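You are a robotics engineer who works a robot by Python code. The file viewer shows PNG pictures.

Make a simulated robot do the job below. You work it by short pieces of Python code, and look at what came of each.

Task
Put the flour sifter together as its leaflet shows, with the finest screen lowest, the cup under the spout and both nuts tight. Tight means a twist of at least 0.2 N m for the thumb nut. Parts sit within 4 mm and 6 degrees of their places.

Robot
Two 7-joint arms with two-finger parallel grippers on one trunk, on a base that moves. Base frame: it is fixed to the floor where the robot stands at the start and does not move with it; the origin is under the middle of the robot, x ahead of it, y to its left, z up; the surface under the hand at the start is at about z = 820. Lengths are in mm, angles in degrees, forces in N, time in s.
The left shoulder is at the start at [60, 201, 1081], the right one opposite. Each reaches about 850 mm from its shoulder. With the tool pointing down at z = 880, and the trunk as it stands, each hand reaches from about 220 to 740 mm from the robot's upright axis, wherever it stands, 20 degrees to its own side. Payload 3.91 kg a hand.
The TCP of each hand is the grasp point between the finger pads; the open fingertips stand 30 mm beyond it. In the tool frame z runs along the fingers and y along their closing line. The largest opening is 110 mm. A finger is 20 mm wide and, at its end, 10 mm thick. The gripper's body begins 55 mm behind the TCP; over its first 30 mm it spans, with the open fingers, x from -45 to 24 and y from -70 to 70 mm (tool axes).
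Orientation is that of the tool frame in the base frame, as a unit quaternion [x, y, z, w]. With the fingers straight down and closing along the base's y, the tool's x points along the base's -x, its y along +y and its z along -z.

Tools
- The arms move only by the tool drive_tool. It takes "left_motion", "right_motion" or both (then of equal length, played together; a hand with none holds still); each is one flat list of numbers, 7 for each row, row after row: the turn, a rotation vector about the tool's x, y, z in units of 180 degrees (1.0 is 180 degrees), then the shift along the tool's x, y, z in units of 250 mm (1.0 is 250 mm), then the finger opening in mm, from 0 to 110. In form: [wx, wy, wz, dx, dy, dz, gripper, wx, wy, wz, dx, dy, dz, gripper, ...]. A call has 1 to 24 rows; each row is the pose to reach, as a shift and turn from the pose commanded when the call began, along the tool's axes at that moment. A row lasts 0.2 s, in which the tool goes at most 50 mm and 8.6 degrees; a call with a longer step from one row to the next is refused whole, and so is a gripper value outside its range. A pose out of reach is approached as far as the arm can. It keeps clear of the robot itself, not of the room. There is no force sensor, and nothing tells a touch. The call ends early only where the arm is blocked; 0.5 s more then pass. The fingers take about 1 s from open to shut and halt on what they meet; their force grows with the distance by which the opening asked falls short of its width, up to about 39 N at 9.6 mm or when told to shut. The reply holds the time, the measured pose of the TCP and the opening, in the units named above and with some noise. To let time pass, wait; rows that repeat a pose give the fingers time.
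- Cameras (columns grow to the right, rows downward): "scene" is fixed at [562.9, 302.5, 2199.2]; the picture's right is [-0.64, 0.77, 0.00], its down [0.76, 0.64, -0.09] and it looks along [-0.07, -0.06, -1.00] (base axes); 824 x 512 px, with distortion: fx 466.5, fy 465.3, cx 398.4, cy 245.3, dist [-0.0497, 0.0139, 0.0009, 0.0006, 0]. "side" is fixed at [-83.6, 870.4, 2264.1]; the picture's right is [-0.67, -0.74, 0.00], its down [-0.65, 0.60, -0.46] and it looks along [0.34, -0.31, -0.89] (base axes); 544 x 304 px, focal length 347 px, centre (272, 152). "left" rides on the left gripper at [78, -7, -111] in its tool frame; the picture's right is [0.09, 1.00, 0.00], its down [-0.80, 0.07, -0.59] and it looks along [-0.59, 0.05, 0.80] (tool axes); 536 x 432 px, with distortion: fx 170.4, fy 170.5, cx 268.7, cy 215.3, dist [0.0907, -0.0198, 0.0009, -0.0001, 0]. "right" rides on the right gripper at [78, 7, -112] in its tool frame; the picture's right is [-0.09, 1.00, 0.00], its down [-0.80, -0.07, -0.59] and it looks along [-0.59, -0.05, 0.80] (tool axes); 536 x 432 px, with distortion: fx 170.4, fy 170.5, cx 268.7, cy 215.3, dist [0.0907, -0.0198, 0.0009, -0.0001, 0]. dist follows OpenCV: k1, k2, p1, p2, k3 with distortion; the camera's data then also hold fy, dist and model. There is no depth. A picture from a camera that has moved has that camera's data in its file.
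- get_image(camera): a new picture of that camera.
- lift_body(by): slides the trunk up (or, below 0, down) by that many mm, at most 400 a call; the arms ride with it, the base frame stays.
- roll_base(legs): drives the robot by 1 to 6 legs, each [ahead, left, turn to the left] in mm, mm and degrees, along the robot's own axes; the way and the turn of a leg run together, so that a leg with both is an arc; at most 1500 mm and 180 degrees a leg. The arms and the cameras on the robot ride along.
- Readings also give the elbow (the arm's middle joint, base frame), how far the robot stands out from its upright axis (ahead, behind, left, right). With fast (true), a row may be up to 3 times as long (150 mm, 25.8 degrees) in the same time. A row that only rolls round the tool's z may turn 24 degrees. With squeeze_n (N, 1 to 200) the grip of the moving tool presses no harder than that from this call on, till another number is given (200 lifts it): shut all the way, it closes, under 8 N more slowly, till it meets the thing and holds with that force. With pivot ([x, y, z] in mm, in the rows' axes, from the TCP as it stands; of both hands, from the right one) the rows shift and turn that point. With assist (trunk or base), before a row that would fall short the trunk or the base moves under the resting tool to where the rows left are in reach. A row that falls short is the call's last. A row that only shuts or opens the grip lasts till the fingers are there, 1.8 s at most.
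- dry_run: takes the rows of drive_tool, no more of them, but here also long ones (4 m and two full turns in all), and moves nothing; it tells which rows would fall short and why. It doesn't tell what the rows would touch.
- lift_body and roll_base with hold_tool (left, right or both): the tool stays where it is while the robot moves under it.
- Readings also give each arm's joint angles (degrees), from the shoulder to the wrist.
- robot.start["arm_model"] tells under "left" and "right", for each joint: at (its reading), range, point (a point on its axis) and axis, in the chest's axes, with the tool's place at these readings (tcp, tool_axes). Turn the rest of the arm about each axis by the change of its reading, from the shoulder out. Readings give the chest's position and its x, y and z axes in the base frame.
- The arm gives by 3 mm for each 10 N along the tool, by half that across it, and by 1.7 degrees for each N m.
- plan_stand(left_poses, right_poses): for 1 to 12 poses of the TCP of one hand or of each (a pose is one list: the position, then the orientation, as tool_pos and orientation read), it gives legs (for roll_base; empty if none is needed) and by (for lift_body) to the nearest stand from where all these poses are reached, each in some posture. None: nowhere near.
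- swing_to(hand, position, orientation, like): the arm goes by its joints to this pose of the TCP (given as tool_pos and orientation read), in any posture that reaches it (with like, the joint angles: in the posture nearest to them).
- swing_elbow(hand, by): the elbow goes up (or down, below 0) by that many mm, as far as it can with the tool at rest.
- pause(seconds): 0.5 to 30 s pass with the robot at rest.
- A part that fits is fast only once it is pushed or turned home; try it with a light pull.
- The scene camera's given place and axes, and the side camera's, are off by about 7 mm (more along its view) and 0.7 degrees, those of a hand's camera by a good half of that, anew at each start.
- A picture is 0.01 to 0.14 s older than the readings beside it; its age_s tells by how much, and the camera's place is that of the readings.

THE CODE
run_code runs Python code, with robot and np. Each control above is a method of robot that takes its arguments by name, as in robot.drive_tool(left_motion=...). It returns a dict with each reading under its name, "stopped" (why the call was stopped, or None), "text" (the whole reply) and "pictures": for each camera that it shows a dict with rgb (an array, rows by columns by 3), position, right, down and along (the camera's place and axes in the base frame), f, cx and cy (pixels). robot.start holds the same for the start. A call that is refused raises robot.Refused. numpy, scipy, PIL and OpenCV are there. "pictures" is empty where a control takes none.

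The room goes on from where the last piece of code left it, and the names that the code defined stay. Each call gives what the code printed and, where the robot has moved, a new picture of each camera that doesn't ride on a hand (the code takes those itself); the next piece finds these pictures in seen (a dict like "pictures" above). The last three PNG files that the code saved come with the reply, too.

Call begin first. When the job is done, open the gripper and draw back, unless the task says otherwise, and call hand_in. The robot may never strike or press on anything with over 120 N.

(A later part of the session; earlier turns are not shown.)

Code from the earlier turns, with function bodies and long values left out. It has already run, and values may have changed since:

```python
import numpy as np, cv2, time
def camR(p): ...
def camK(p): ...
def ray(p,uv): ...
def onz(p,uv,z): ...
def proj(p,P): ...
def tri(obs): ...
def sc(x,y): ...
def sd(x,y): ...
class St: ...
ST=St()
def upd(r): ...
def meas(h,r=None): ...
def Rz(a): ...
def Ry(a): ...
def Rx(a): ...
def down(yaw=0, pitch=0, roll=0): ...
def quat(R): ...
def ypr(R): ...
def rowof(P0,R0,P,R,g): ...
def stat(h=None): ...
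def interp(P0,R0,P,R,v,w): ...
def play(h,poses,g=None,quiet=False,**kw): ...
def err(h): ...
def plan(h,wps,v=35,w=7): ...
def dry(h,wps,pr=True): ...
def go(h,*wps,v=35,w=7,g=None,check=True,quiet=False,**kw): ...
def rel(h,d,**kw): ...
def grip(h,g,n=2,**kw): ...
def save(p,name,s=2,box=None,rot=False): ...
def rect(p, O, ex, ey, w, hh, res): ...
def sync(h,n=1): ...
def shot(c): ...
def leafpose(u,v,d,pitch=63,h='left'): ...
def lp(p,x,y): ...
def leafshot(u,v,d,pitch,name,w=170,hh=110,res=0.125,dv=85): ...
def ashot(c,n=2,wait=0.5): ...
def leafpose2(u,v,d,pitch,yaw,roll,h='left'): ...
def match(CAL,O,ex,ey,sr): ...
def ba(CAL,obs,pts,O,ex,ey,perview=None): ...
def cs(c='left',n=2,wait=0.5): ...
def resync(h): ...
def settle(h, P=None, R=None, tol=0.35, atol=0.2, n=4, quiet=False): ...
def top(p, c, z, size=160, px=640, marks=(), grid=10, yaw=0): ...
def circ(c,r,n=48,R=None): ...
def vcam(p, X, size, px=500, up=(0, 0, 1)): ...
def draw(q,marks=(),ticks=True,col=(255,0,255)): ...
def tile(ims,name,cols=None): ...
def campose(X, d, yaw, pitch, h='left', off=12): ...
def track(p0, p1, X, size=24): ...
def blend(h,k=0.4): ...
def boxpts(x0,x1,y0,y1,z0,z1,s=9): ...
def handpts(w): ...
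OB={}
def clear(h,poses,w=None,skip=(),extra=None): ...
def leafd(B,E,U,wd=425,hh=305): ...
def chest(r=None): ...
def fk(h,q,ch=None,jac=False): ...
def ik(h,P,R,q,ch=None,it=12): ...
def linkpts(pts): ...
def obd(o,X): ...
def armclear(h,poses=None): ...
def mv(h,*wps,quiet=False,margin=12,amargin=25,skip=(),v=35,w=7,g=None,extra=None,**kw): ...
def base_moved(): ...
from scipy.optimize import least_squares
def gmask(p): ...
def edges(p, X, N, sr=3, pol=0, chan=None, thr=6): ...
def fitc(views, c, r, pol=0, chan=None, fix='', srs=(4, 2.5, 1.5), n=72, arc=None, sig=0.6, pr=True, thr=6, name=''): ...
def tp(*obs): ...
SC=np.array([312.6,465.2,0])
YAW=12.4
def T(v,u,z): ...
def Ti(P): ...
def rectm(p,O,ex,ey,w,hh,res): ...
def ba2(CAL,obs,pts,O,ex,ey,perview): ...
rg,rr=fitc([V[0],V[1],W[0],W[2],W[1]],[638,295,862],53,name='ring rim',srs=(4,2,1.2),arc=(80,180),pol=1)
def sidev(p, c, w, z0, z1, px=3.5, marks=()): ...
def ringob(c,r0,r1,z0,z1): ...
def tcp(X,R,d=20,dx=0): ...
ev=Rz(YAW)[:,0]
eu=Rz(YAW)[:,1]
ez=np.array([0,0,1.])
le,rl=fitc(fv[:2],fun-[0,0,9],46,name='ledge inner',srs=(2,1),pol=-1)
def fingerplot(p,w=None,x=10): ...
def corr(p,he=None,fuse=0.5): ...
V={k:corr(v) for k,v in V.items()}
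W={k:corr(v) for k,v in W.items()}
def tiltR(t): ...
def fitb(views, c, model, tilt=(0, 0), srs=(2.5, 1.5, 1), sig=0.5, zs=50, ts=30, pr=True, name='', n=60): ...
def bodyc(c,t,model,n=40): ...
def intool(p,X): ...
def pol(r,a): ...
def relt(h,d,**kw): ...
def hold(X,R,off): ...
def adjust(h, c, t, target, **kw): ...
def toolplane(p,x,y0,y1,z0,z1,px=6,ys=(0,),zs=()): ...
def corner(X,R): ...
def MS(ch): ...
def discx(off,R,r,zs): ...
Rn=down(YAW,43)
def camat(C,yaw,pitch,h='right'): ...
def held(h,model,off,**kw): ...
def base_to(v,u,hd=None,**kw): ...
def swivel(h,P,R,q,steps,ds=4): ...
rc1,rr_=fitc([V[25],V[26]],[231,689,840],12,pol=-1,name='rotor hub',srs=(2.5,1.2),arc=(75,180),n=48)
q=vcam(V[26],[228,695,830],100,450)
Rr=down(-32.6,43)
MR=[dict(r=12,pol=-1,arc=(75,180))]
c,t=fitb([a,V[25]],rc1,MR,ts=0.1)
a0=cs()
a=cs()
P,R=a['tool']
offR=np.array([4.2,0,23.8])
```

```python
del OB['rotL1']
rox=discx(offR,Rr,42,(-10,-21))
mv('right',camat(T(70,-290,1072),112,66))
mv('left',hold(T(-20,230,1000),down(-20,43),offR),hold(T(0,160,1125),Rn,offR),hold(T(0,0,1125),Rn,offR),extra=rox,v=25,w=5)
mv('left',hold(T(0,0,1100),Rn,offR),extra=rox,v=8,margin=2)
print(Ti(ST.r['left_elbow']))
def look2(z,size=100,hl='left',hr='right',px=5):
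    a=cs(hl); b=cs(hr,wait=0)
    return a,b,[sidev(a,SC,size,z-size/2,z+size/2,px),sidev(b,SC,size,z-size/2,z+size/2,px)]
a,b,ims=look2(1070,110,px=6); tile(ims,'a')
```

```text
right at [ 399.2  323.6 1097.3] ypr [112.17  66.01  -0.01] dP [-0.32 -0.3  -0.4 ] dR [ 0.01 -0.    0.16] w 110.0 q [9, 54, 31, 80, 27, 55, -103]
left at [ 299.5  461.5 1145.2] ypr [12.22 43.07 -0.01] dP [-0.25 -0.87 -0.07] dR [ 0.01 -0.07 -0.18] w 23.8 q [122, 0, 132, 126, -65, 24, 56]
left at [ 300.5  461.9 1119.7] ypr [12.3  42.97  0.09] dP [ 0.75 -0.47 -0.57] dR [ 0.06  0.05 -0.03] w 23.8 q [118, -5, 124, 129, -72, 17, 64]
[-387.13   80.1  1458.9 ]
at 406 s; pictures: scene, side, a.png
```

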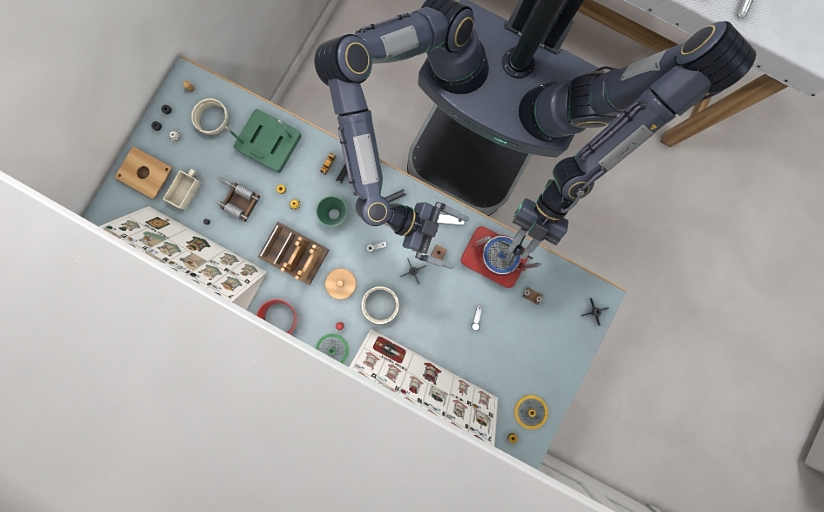

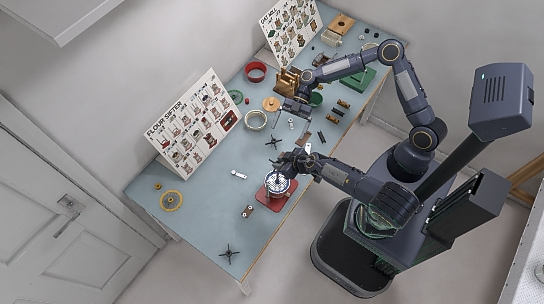

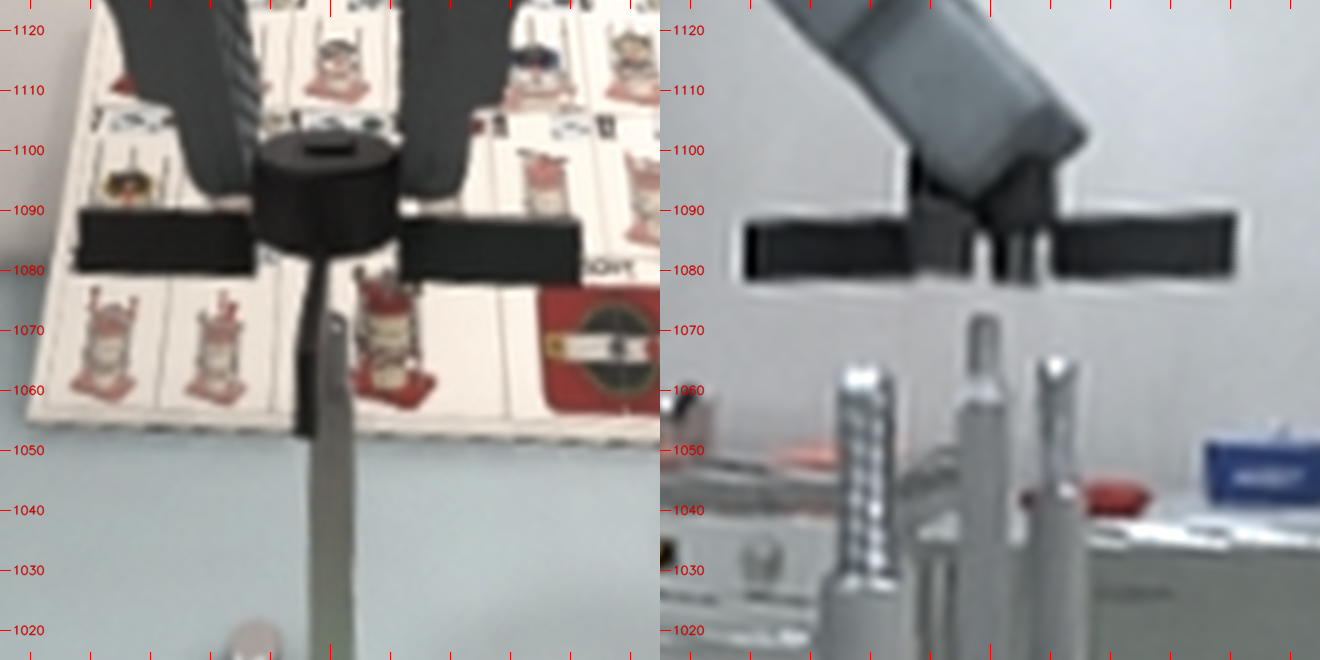

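```python
rel('left',[0,0,25],v=8,quiet=True)
r=upd(robot.swing_elbow(hand='left',by=-25)); print(r['stopped'],Ti(r['left_elbow'])); err('left')
```

```text
None [-401.33  106.77 1454.8 ]
left at [ 299.1  462.8 1144.5] ypr [12.3  42.97  0.09] dP [-0.95  0.62 -0.54] dR [ 0.04  0.03 -0.02] w 23.8 q [116, 0, 126, 126, -65, 24, 56]
at 408 s; pictures: scene, side
```

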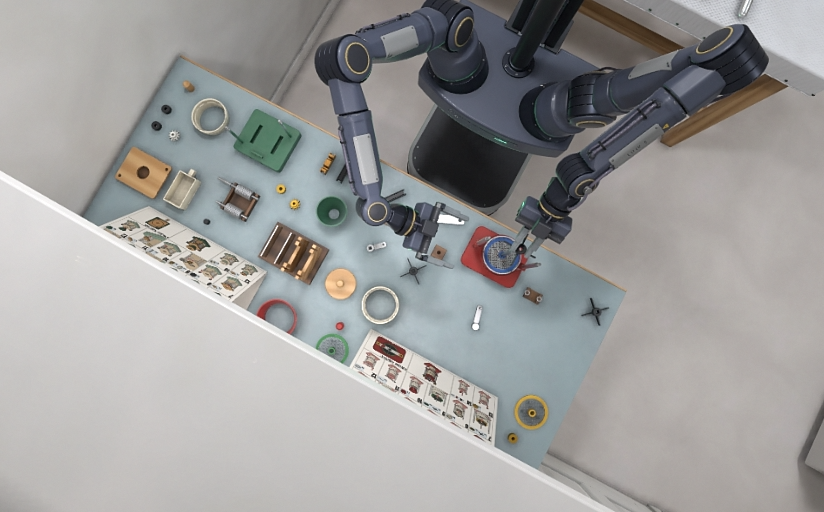

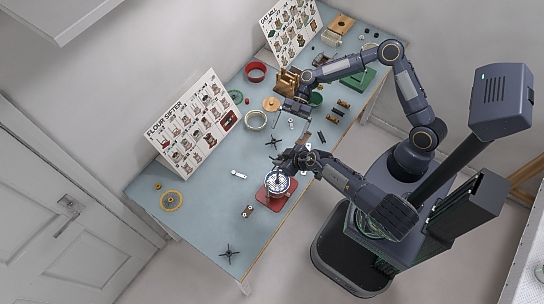

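```python
def repose(h,like,P=None,R=None):
    P0,R0=ST.cmd[h]; P=P0 if P is None else np.array(P,float); R=R0 if R is None else R
    r=upd(robot.swing_to(hand=h,position=[float(x) for x in P],orientation=quat(R),like=[float(x) for x in like])); print('swing',r['stopped'])
    upd(robot.pause(seconds=0.5)); ST.cmd[h]=(P,R); err(h); print('elbow',Ti(ST.r[h+'_elbow'])); blend(h)
rel('left',[0,0,10],v=8,quiet=True)
repose('left',[10,0,20,126,-65,24,56])
mv('left',hold(T(0,-0.6,1094),Rn,offR),extra=rox,v=8,margin=-5,skip=('rod',))
a,b,ims=look2(1070,100,px=6); tile(ims,'a')
```

```text
swing None
left at [ 299.   462.7 1155.3] ypr [12.59 42.85 -0.  ] dP [-1.05  0.52  0.26] dR [-0.06  0.12  0.2 ] w 23.8 q [41, -1, 51, 125, -58, 25, 51]
elbow [-409.57   99.57 1456.5 ]
left at [ 301.1  460.5 1115. ] ypr [12.59 42.85 -0.  ] dP [ 1.22 -1.29  0.73] dR [-0.03  0.14  0.18] w 23.8 q [39, 6, 49, 129, -83, 26, 73]
at 415 s; pictures: scene, side, a.png
```

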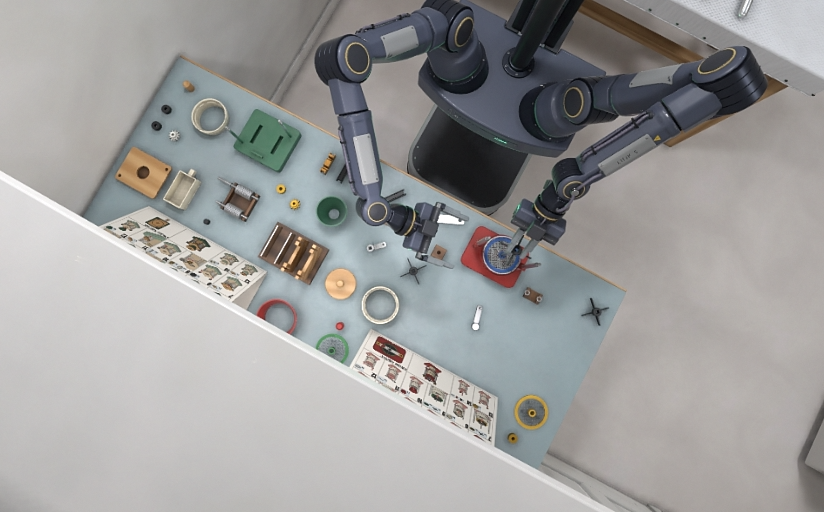

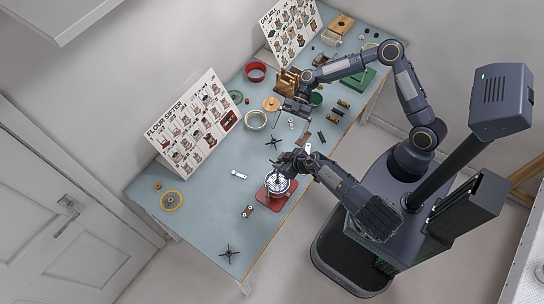

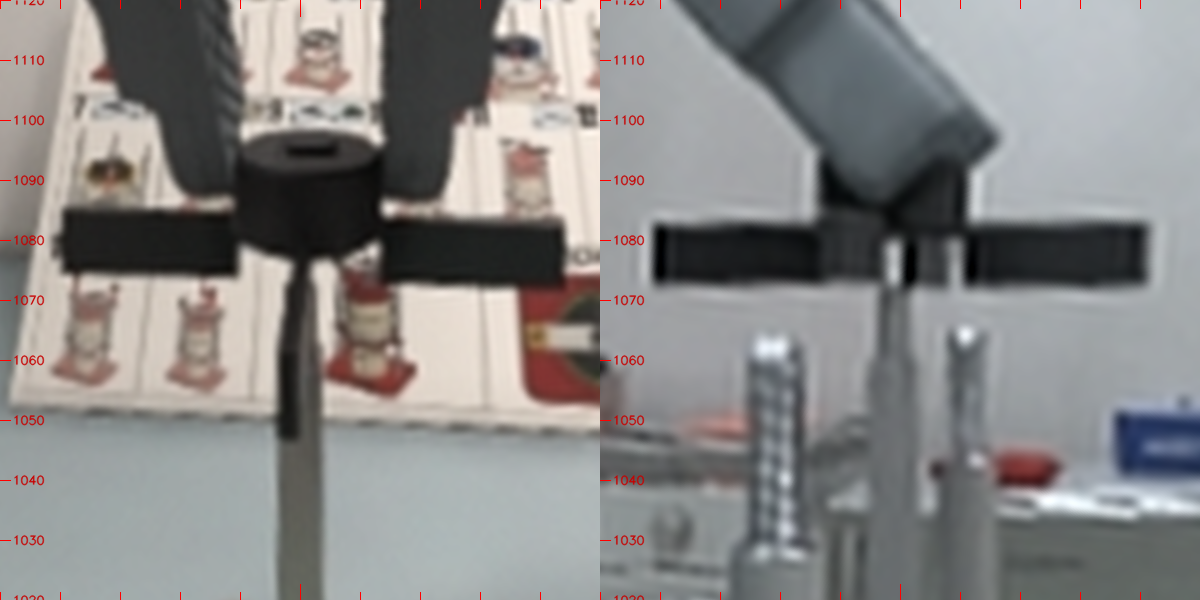

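```python
rel('left',1.3*eu+0.2*ev+[0,0,-7],v=2)
a,b,ims=look2(1065,70,px=8); tile(ims,'a')
```

```text
left at [ 300.9  462.3 1107.3] ypr [12.59 42.85 -0.  ] dP [ 0.62 -0.29 -0.26] dR [-0.02  0.09  0.11] w 23.8 q [39, 7, 49, 130, -87, 26, 76]
at 417 s; pictures: scene, side, a.png
```

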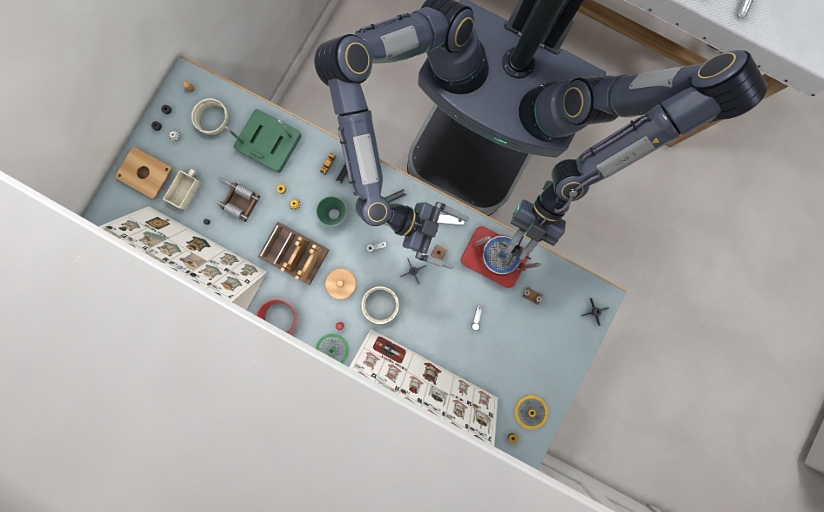

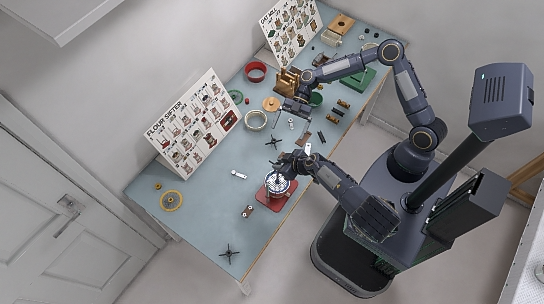

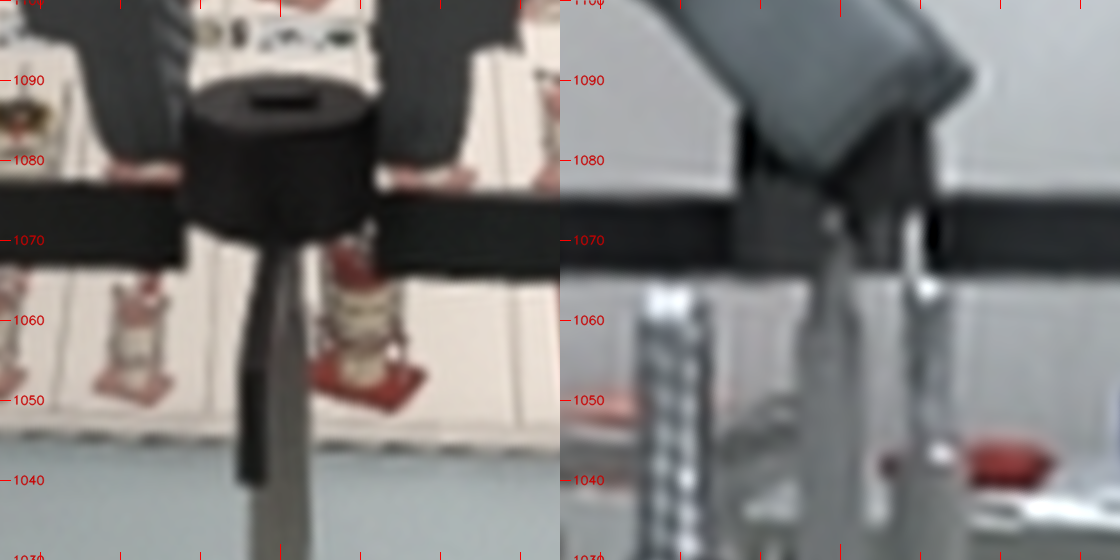

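```python
rel('left',-0.4*ev+[0,0,-11],v=2)
rel('left',[0,0,-7],v=1)
a,b,ims=look2(1060,70,px=6)
P,R=meas('left')
if P[2]-ST.cmd['left'][0][2]<2:
    rel('left',[0,0,-5],v=1)
    a,b,i2=look2(1060,70,px=6); ims+=i2
tile(ims,'a')
```

```text
left at [ 300.5  462.8 1096.8] ypr [12.63 42.8  -0.14] dP [0.61 0.3  0.24] dR [-0.13  0.12  0.06] w 23.8 q [38, 9, 48, 131, -93, 26, 82]
left at [ 300.8  461.5 1090. ] ypr [12.63 42.8  -0.14] dP [ 0.91 -1.    0.44] dR [-0.13  0.12  0.06] w 23.8 q [38, 11, 48, 131, -97, 27, 85]
left at [ 299.8  463.  1085.5] ypr [12.59 42.85 -0.  ] dP [-0.09  0.5   0.94] dR [-0.02  0.09  0.11] w 23.8 q [38, 12, 47, 132, -99, 28, 87]
at 422 s; pictures: scene, side, a.png
```

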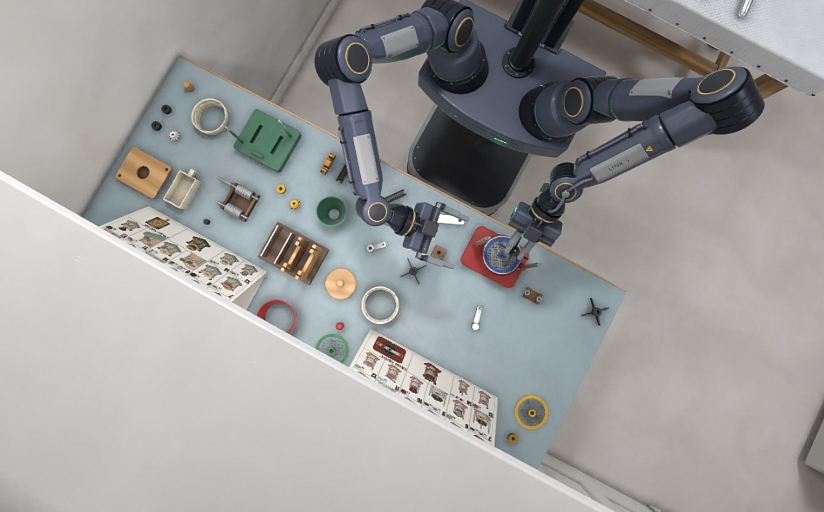

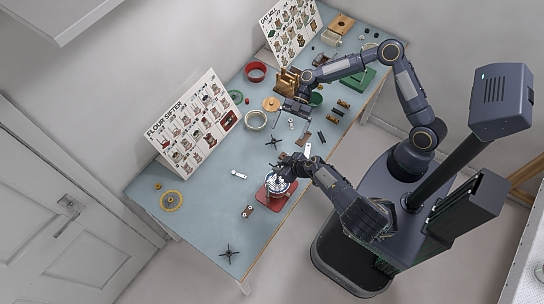

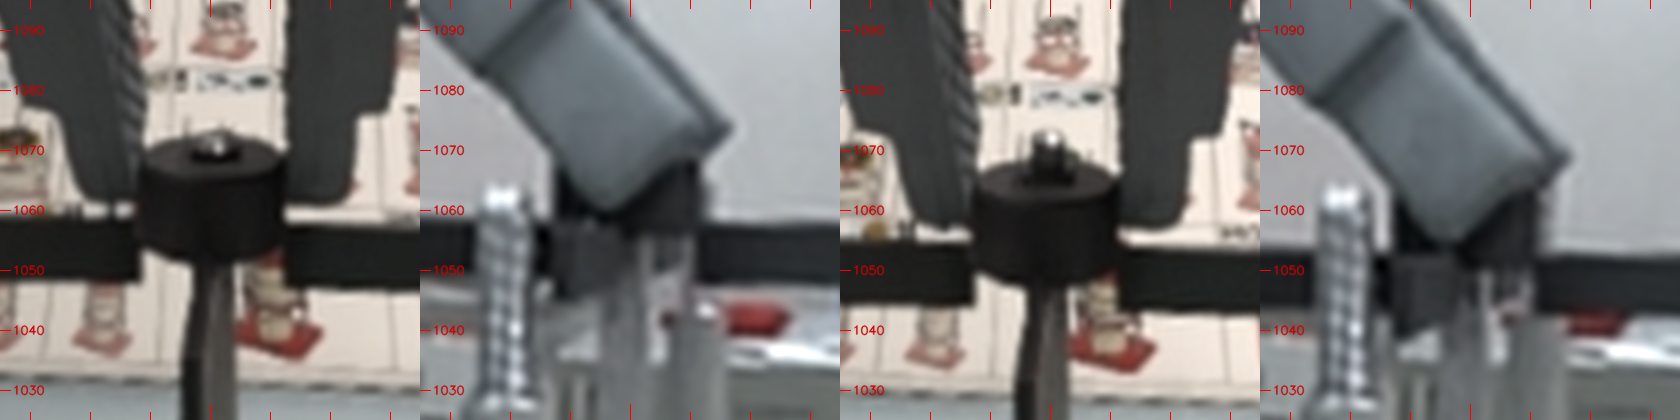

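```python
def slide(h,dzs,v=5,lim=2.6):
    for dz in dzs:
        rel(h,[0,0,dz],v=v)
        if meas(h)[0][2]-ST.cmd[h][0][2]>lim: print('held up'); return False
    return True
slide('left',(-15,-30,-35,-34))
mv('right',camat(T(70,-290,1030),112,42))
a,b,ims=look2(940,120,px=5); tile(ims,'a')
```

```text
left at [ 300.8  462.1 1069.3] ypr [12.59 42.85 -0.  ] dP [ 0.91 -0.4  -0.26] dR [-0.02  0.09  0.11] w 23.8 q [38, 15, 47, 132, -106, 29, 93]
left at [ 301.1  462.3 1039.3] ypr [12.63 42.8  -0.14] dP [ 1.21 -0.2  -0.26] dR [-0.13  0.12  0.06] w 23.8 q [39, 22, 46, 134, -119, 34, 102]
left at [ 300.7  462.7 1004.9] ypr [12.59 42.85 -0.  ] dP [0.81 0.2  0.34] dR [-0.02  0.09  0.11] w 23.8 q [40, 31, 45, 135, -130, 41, 108]
left at [299.3 462.2 969.4] ypr [12.63 42.8  -0.14] dP [-0.59 -0.3  -1.16] dR [-0.13  0.12  0.06] w 23.8 q [41, 39, 43, 135, -139, 46, 112]
right at [ 399.8  323.2 1000.4] ypr [112.36  42.04  -0.21] dP [-0.14  0.35  1.44] dR [ 0.09 -0.13  0.22] w 110.0 q [-4, 56, 17, 80, 12, 47, -94]
at 431 s; pictures: scene, side, a.png
```

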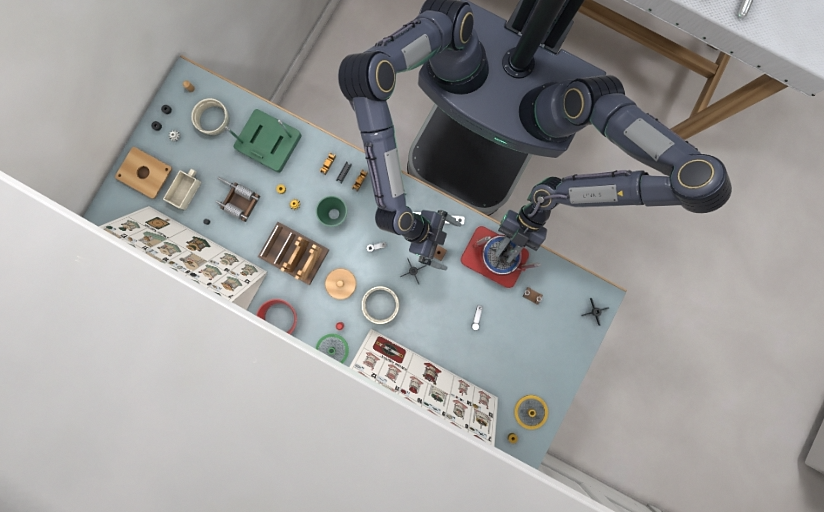

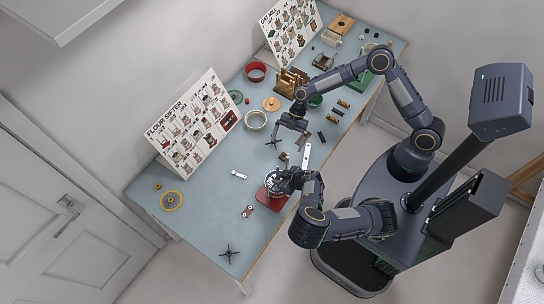

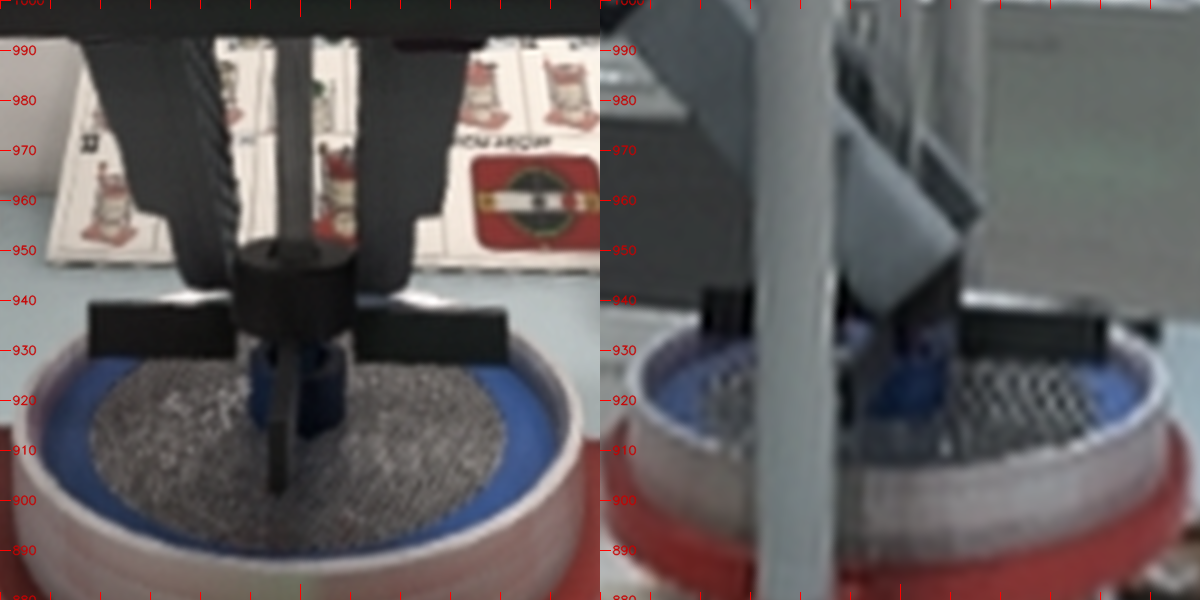

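```python
rel('left',[0,0,-7],v=1.5)
grip('left',40,n=2)
mv('left',ST.cmd['left'][0]-ST.cmd['left'][1][:,2]*35+[0,0,10],v=8,margin=3,skip=('funnel',))
a,b,ims=look2(940,120,px=5); tile(ims,'a')
mv('left',ST.cmd['left'][0]-ev*15+[0,0,140],margin=5,v=20)
```

```text
left at [300.1 463.5 962.6] ypr [12.45 42.96  0.04] dP [ 0.21  1.   -0.96] dR [ 0.03 -0.02 -0.  ] w 23.8 q [41, 41, 43, 135, -141, 47, 112]
left at [299.7 463.3 963.2] ypr [12.56 42.83 -0.24] dP [-0.19  0.8  -0.36] dR [-0.19  0.07 -0.08] w 39.9 q [41, 41, 43, 135, -141, 47, 112]
left at [278.5 457.8 998.1] ypr [12.56 42.94 -0.25] dP [ 1.89  0.45 -1.08] dR [-0.18 -0.04 -0.08] w 39.9 q [42, 31, 47, 140, -134, 43, 112]
left at [ 259.6  455.2 1138.9] ypr [12.64 42.84 -0.15] dP [-3.12  0.89  0.15] dR [-0.06  0.09  0.1 ] w 39.9 q [37, -9, 44, 133, -55, 19, 50]
at 438 s; pictures: scene, side, a.png
```

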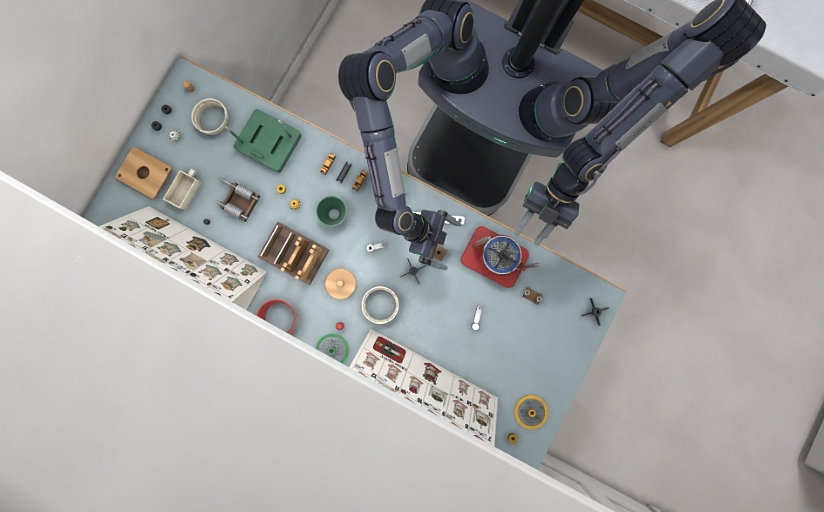

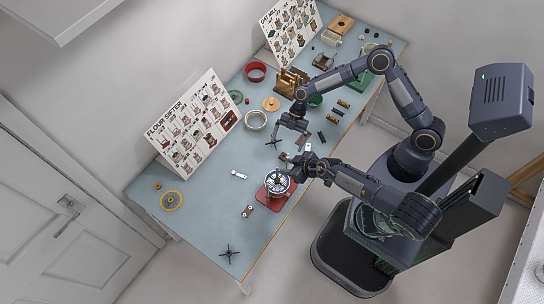

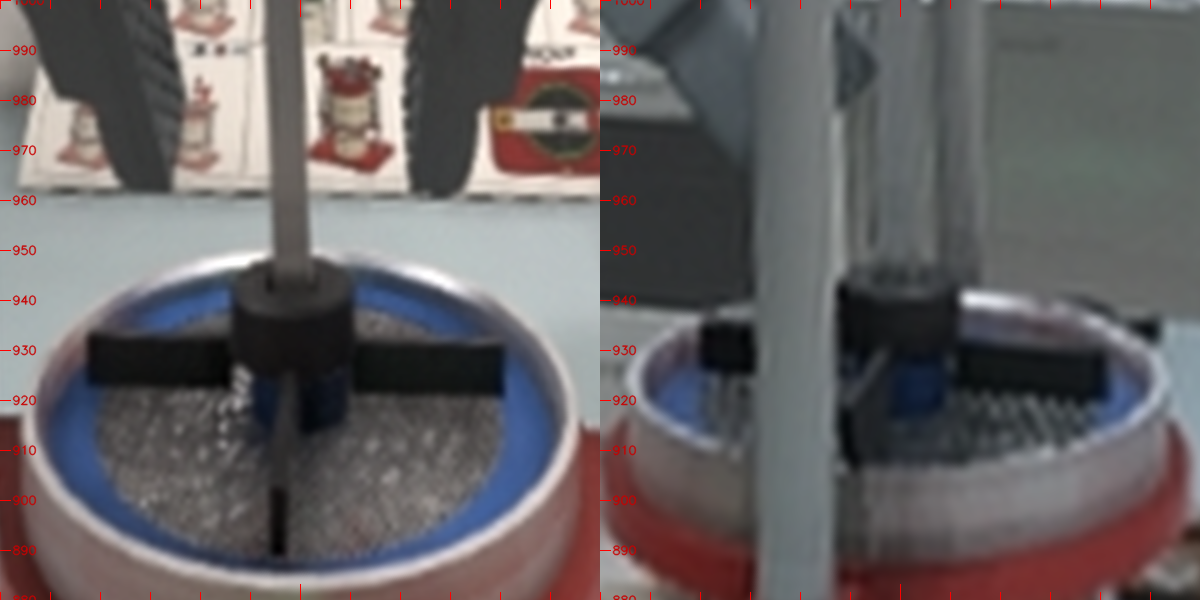

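```python
OB['rotR']=(497,305,42,842); OB['ring1']=(639,298,54,859); OB['lid']=(668,167,46,850)
mv('left',(T(-20,150,1150),down(0,20)))
mv('right',([500,250,1000],down(60,35)),campose([639,298,850],200,35,20,'right',off=8)); W[6]=cs('right')
mv('right',campose([639,298,850],170,70,35,'right',off=10)); W[7]=cs('right')
vs=[W[6],W[7],W[0]]
rg,r1=fitc(vs,[639,298,859],53.2,name='rim outer',srs=(2.5,1.2),arc=(75,180),pol=1)
_,r2=fitc(vs,rg,50.3,name='rim inner',srs=(1.5,1),pol=-1)
le,r3=fitc(vs[:2],rg-[0,0,9.5],45,name='ledge inner',srs=(2.5,1.2),pol=-1,arc=(60,180))
tile([draw(vcam(p,rg-[0,0,10],130,600),[circ(rg,r1),circ(le,r3)]) for p in vs[:2]],'a')
```

```text
left at [ 262.4  607.7 1149.7] ypr [-0.1  20.04 -0.1 ] dP [ 1.54  0.29 -0.3 ] dR [-0.09 -0.04 -0.13] w 39.9 q [30, 4, 14, 101, -12, 52, -26]
DRY right hand would fall short: row 11 (row 11: joint 4 at its end (1 is at the shoulder); short by 9.0 mm and 1.0 degrees; no clear posture reaches the last pose from here; it does with the base 100.0 mm ahead and 0.0 to the left; it does with the tool turned by [17.0, -25.0, 0.0] degrees about the base axes; with assist the robot looks for a place from which the rows are in reach)
Traceback (most recent call last):
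  File "code83", line 4, in <module>
    mv('right',([500,250,1000],down(60,35)),campose([639,298,850],200,35,20,'right',off=8)); W[6]=cs('right')
    ~~^^^^^^^^^^^^^^^^^^^^^^^^^^^^^^^^^^^^^^^^^^^^^^^^^^^^^^^^^^^^^^^^^^^^^^^^^^^^^^^^^^^^^
RuntimeError: dry run failed
at 440 s; pictures: scene, side
```

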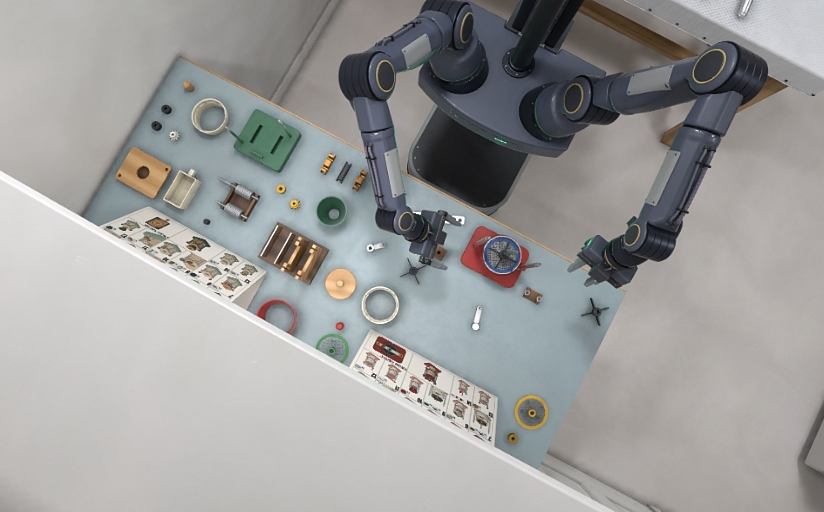

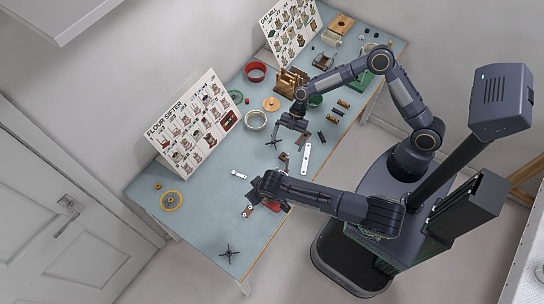

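```python
base_to(-400,-160,hold_tool='both')
mv('right',([500,250,1000],down(60,35)),campose([639,298,850],200,35,22,'right',off=8)); W[6]=cs('right')
mv('right',campose([639,298,850],170,65,35,'right',off=10)); W[7]=cs('right')
vs=[W[6],W[7],W[0]]
rg,r1=fitc(vs,[639,298,859],53.2,name='rim outer',srs=(2.5,1.2),arc=(75,180),pol=1)
_,r2=fitc(vs,rg,50.3,name='rim inner',srs=(1.5,1),pol=-1)
le,r3=fitc(vs[:2],rg-[0,0,9.5],45,name='ledge inner',srs=(2.5,1.2),pol=-1,arc=(60,180))
tile([draw(vcam(p,rg-[0,0,10],130,600),[circ(rg,r1),circ(le,r3)]) for p in vs[:2]],'a')
```

```text
legs [[67.5, 49.9, 0.0]] None
base v,u [-402.39 -158.8 ] hd 11.8
left P [ 261.9  605.4 1150.7] ypr [-0.1  20.04 -0.1 ] w 39.9 q [27.7, -8.2, 14.7, 116.1, -10.6, 49.3, -22.8]
right P [398.3 321.2 998.5] ypr [112.19  41.96  -0.04] w 110.0 q [3.8, 46.3, 19.5, 99.2, 13.0, 40.1, -99.2]
elbows [-380.52  131.58 1461.6 ] [ -99.75 -462.06 1353.1 ]
right at [653.9 300.2 948.9] ypr [35.25 22.25 -0.05] dP [-0.81 -0.25  0.32] dR [ 0.11 -0.23  0.24] w 110.0 q [-24, 70, -32, 56, 22, 41, -25]
right at [648.6 302.7 924.1] ypr [64.64 35.15  0.23] dP [-0.09  0.47  0.9 ] dR [ 0.21  0.11 -0.23] w 110.0 q [-6, 68, -6, 59, 22, 34, -69]
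rim outer c [638.42 298.11 859.82] D 106.5 n [42, 41, 42] med 0.06 off 0.8
rim inner c [635.41 294.09 865.29] D 96.7 n [57, 57, 70] med 0.15 off 1.4
ledge inner c [637.43 297.54 850.12] D 88.8 n [37, 38] med 0.08 off 0.1
at 450 s; pictures: scene, side, a.png
```

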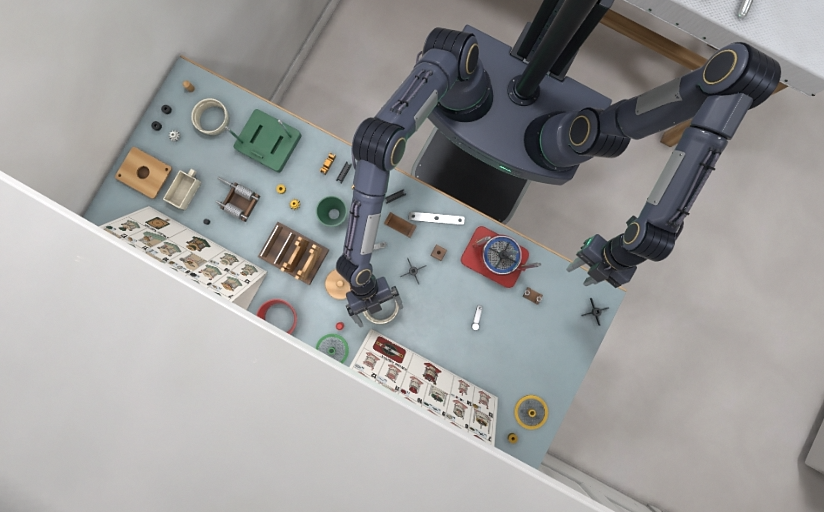

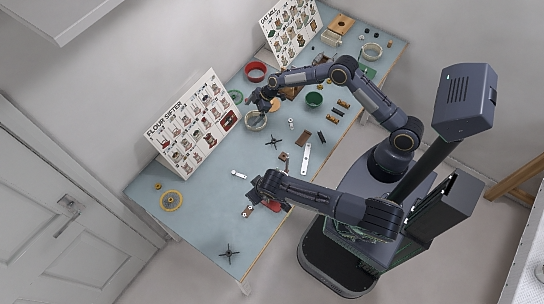

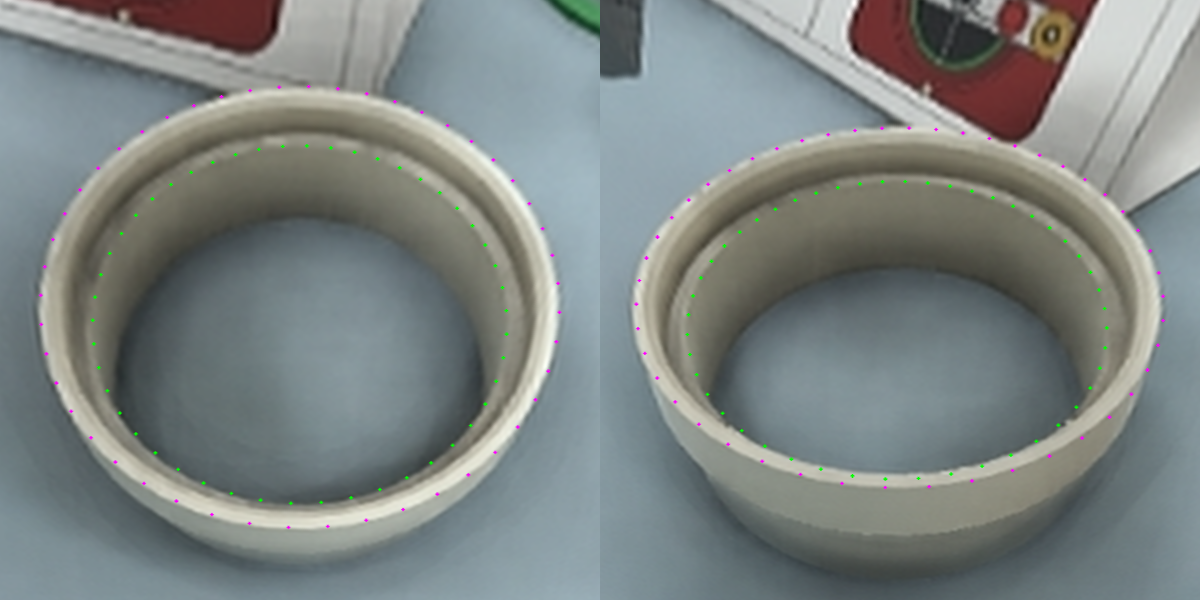

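```python
MRG=[dict(r=53.25,pol=1,arc=(75,180)),dict(r=44.4,dz=-9.7,pol=-1,arc=(80,180),thr=4),dict(r=53.25,dz=-16,pol=1,arc=(0,60),thr=4),dict(r=44.4,dz=-40,pol=0,arc=(120,180),thr=4)]
Rg=down(35,43)
pin=rg+pol(51.2,35+90)
mv('right',(corner([pin[0],pin[1],885],Rg),Rg),g=24,margin=8)
mv('right',(corner([pin[0],pin[1],866],Rg),Rg),margin=3,v=8)
a=cs('right'); c,t=fitb([a],rg,MRG,ts=0.2,zs=0.5); print(intool(a,c))
up=Rg.T@ez; want=np.array([10,-51.2,30])+up*8.3; print('want',want)
tile([draw(vcam(a,c+pol(10,125),150,600),[bodyc(c,t,MRG)])],'a')
```

```text
right at [599.4 332.4 912.8] ypr [35.08 43.15 -0.11] dP [ 1.12 -0.11 -0.96] dR [ 0.02 -0.17  0.01] w 23.9 q [-14, 63, -5, 84, 35, -7, -53]
right at [598.4 332.2 897. ] ypr [35.08 43.15 -0.11] dP [ 0.12 -0.31  2.24] dR [ 0.02 -0.17  0.01] w 23.9 q [-12, 66, -3, 84, 33, -9, -53]
 c [641.39 298.78 859.33] tilt [-0.27  0.6 ] n 84 med 0.22
[ 13.58 -52.16  38.18]
want [  4.34 -51.2   23.93]
at 454 s; pictures: scene, side, a.png
```

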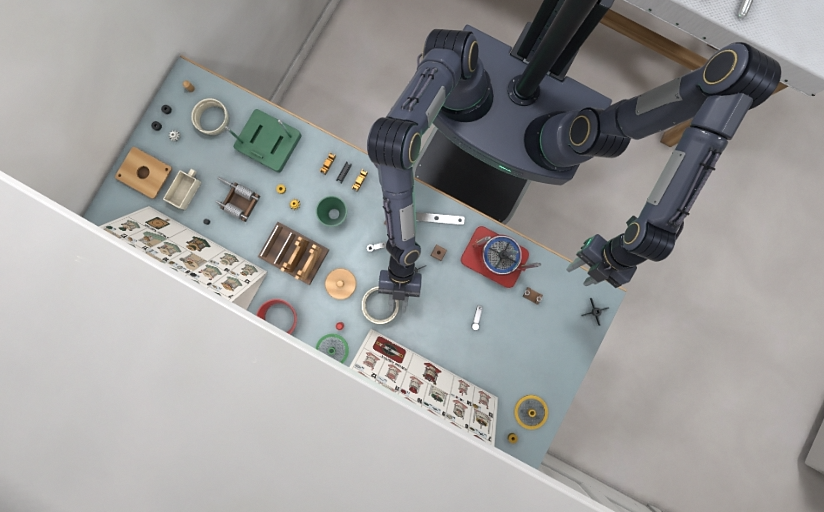

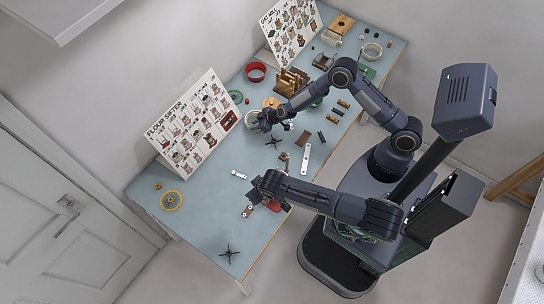

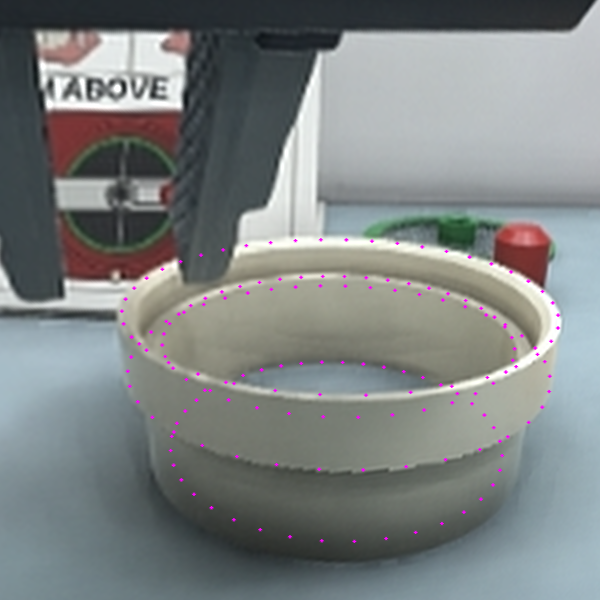

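```python
c,r_=fitc([a,W[6],W[7]],rg,53.25,pol=1,srs=(2,1.2),name='rim full')
c1,_=fitc([a],c,r_,pol=1,srs=(2,1.2),fix='r',name='this view'); print(intool(a,c1))
def zfit(views,c,r,z0,arc,pol=0,rfree=False,sr=3):
    # height (and radius) of a circle coaxial with c
    t=np.linspace(0,2*np.pi,90,endpoint=False); U=np.c_[np.cos(t),np.sin(t),0*t]; x=np.array([z0,r],float)
    for s in (sr,1.5):
        E=[]
        for p in views:
            e=edges(p,np.array([c[0],c[1],x[0]])+U*x[1],U,s,pol,None,4); d=np.array(p['position'])-c
            an=np.degrees(np.abs((t[e[3]]-np.arctan2(d[1],d[0])+np.pi)%(2*np.pi)-np.pi)); k=(an>=arc[0])&(an<=arc[1]); E.append([v[k] for v in e])
        f=lambda x:np.r_[np.concatenate([((proj(p,np.array([c[0],c[1],x[0]])+U[e[3]]*x[1])-e[0])*e[1]).sum(1)*e[2] for p,e in zip(views,E)]),(x[1]-r)*(0.01 if rfree else 100)]
        x=least_squares(f,x,loss='soft_l1',f_scale=.3).x
    return x-[c[2],0]
print('shoulder',zfit([a,W[7]],c,r_,c[2]-15,(0,70),1)); print('foot',zfit([a,W[7],W[2]],c,48.3,820,(0,70),0,True)); print('ledge',zfit([a,W[6],W[7]],c,44.4,850,(80,180),-1,True))
```

```text
rim full c [637.5  297.97 860.69] D 105.8 n [61, 72, 70] med 0.08 off 0.4
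this view c [637.57 298.34 860.84] D 105.8 n [61] med 0.09 off 0.0
[ 15.01 -50.32  34.77]
shoulder [-14.88  52.88]
foot [-40.05  48.3 ]
ledge [-11.08  44.66]
at 454 s; pictures: none, as the robot has not moved
```

```python
MRG=[dict(r=52.95,pol=1),dict(r=44.66,dz=-11,pol=-1,arc=(80,180),thr=4),dict(r=52.95,dz=-14.9,pol=1,arc=(0,60),thr=4),dict(r=48.3,dz=-40,pol=0,arc=(0,70),thr=4)]
relt('right',[10.9,0.9,11.1],v=4)
a0=cs('right'); c0,t0=fitb([a0],c,MRG,srs=(2,1.2)); print(intool(a0,c0))
grip('right',0,n=1)
a1=cs('right'); c1,t1=fitb([a1],c,MRG,srs=(2.5,1.2)); print(intool(a1,c1))
rel('right',[0,0,10],v=2.5)
a2=cs('right'); c2,t2=fitb([a2],c+[0,0,10],MRG,srs=(4,2.5,1.2)); print(intool(a2,c2))
tile([draw(vcam(p,cc,140,480),[bodyc(cc,t,MRG[:1])]) for p,cc,t in((a0,c0,t0),(a1,c1,t1),(a2,c2,t2))],'a')
```

```text
right at [597.  332.2 879.4] ypr [35.08 43.15 -0.11] dP [-0.5 -0.7 -0.7] dR [ 0.01 -0.1   0.  ] w 23.9 q [-10, 68, -1, 83, 31, -11, -53]
 c [637.64 298.58 861.06] tilt [-0.16  0.02] n 109 med 0.11
[  3.2  -51.81  23.43]
right at [597.  332.4 879.7] ypr [35.07 43.05 -0.07] dP [-0.5 -0.5 -0.4] dR [-0.02 -0.    0.02] w 2.7 q [-11, 68, -1, 83, 31, -11, -53]
 c [636.39 298.9  861.82] tilt [-1.03 -0.65] n 99 med 0.11
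[  3.4  -50.88  22.28]
right at [596.9 332.4 890.5] ypr [35.07 43.05 -0.07] dP [-0.6 -0.5  0.4] dR [-0.02 -0.    0.02] w 2.7 q [-12, 66, -2, 84, 32, -10, -53]
 c [636.34 299.02 871.54] tilt [-0.95 -0.54] n 100 med 0.12
[  3.38 -50.84  22.32]
at 459 s; pictures: scene, side, a.png
```

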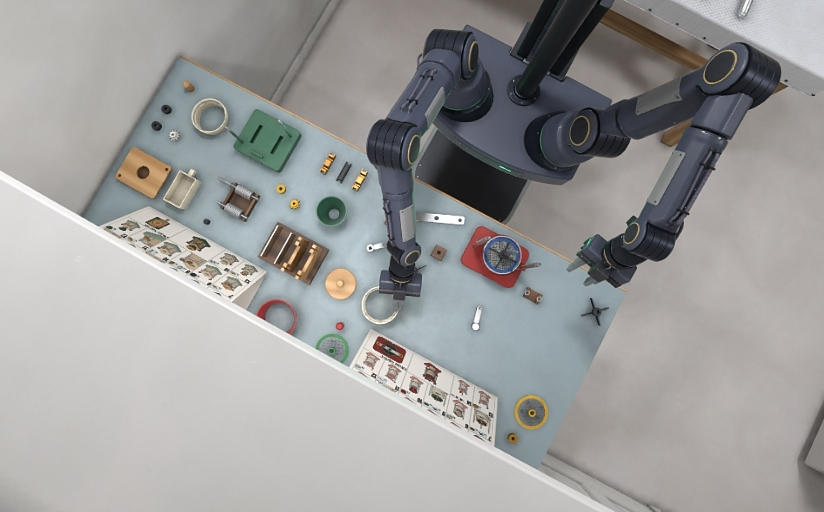

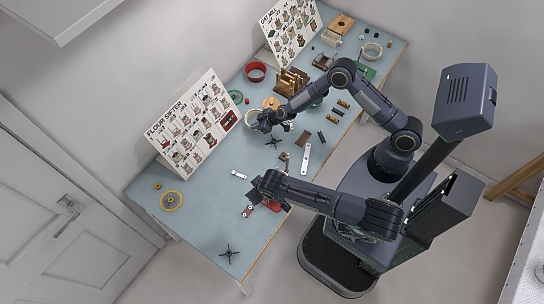

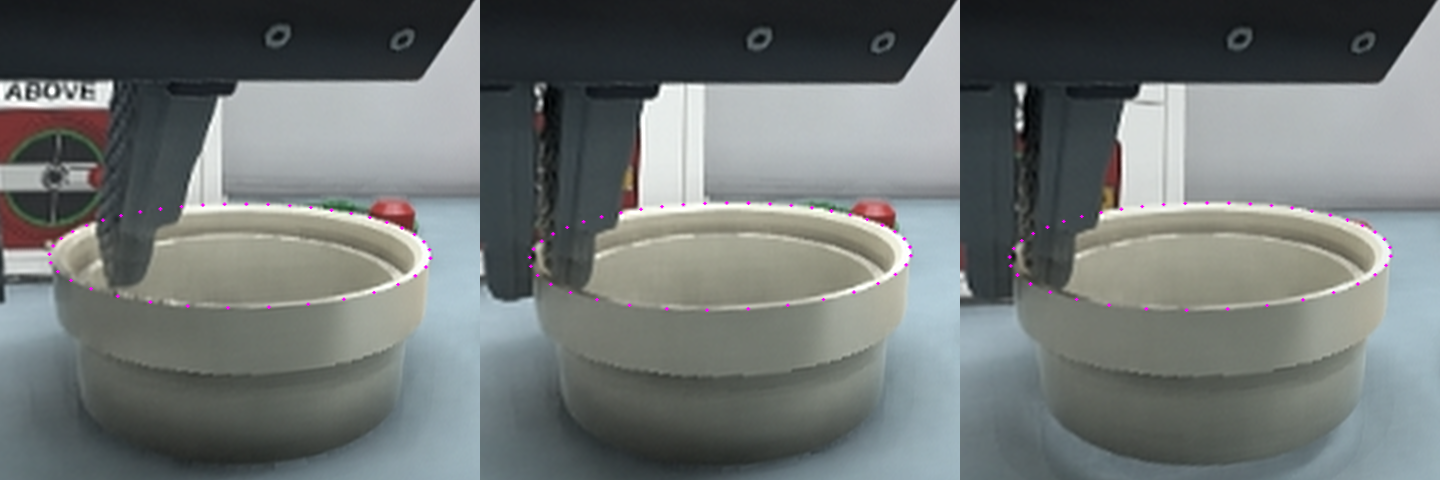

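```python
del OB['ring1']
offG=np.array([3.4,-50.85,22.3])
def level(h,c,t,a):
    # tool orientation (yaw as now) with which the held body is level
    return tiltR(t).T@a['tool'][1]
Rl=level('right',c2,t2,a2)
rgx=np.vstack([offG+circ([0,0,z],r,32)@Rl for z,r in((0,53),(-15,53),(-40,48.4))])
Ri=Rz(15.4)@Rl
mv('left',camat(T(-110,300,1130),-57,40,'left'),camat(T(-100,270,1010),-57,48,'left'),g=110)
mv('right',hold([620,290,960],Rl,offG),hold(T(120,-150,1140),Ri,offG),hold(T(0,0,1140),Ri,offG),extra=rgx,v=22,w=5)
OBrod=OB['rod']
mv('right',hold(T(0,0,1060),Ri,offG),extra=rgx,v=12,margin=6)
a,c,t=held('right',MRG,offG)
print(Ti(ST.r['right_elbow']))
b=cs('left',wait=0)
tile([sidev(a,SC,170,930,1100,3.5),sidev(b,SC,170,930,1100,3.5)],'a')
```

```text
left at [235.6 599.8 993.4] ypr [-56.9   47.83   0.16] dP [-0.58  1.51 -0.29] dR [0.2  0.01 0.22] w 109.9 q [38, 22, -10, 116, 40, 57, -146]
right at [ 265.8  488.4 1160.5] ypr [49.28 43.01  1.79] dP [0.28 0.94 0.94] dR [ 0.06  0.25 -0.01] w 2.7 q [-96, 42, -48, 104, 21, 21, 2]
right at [ 267.   486.8 1081.7] ypr [49.42 42.99  1.74] dP [ 1.48 -0.66  2.14] dR [0.02 0.23 0.09] w 2.7 q [-88, 48, -37, 110, 23, 6, 0]
  held: c [   0.75   -0.85 1061.18] tilt [0.09 0.41] in tool [  3.56 -50.86  22.47]
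[-332.59 -207.83 1437.2 ]
at 472 s; pictures: scene, side, a.png
```

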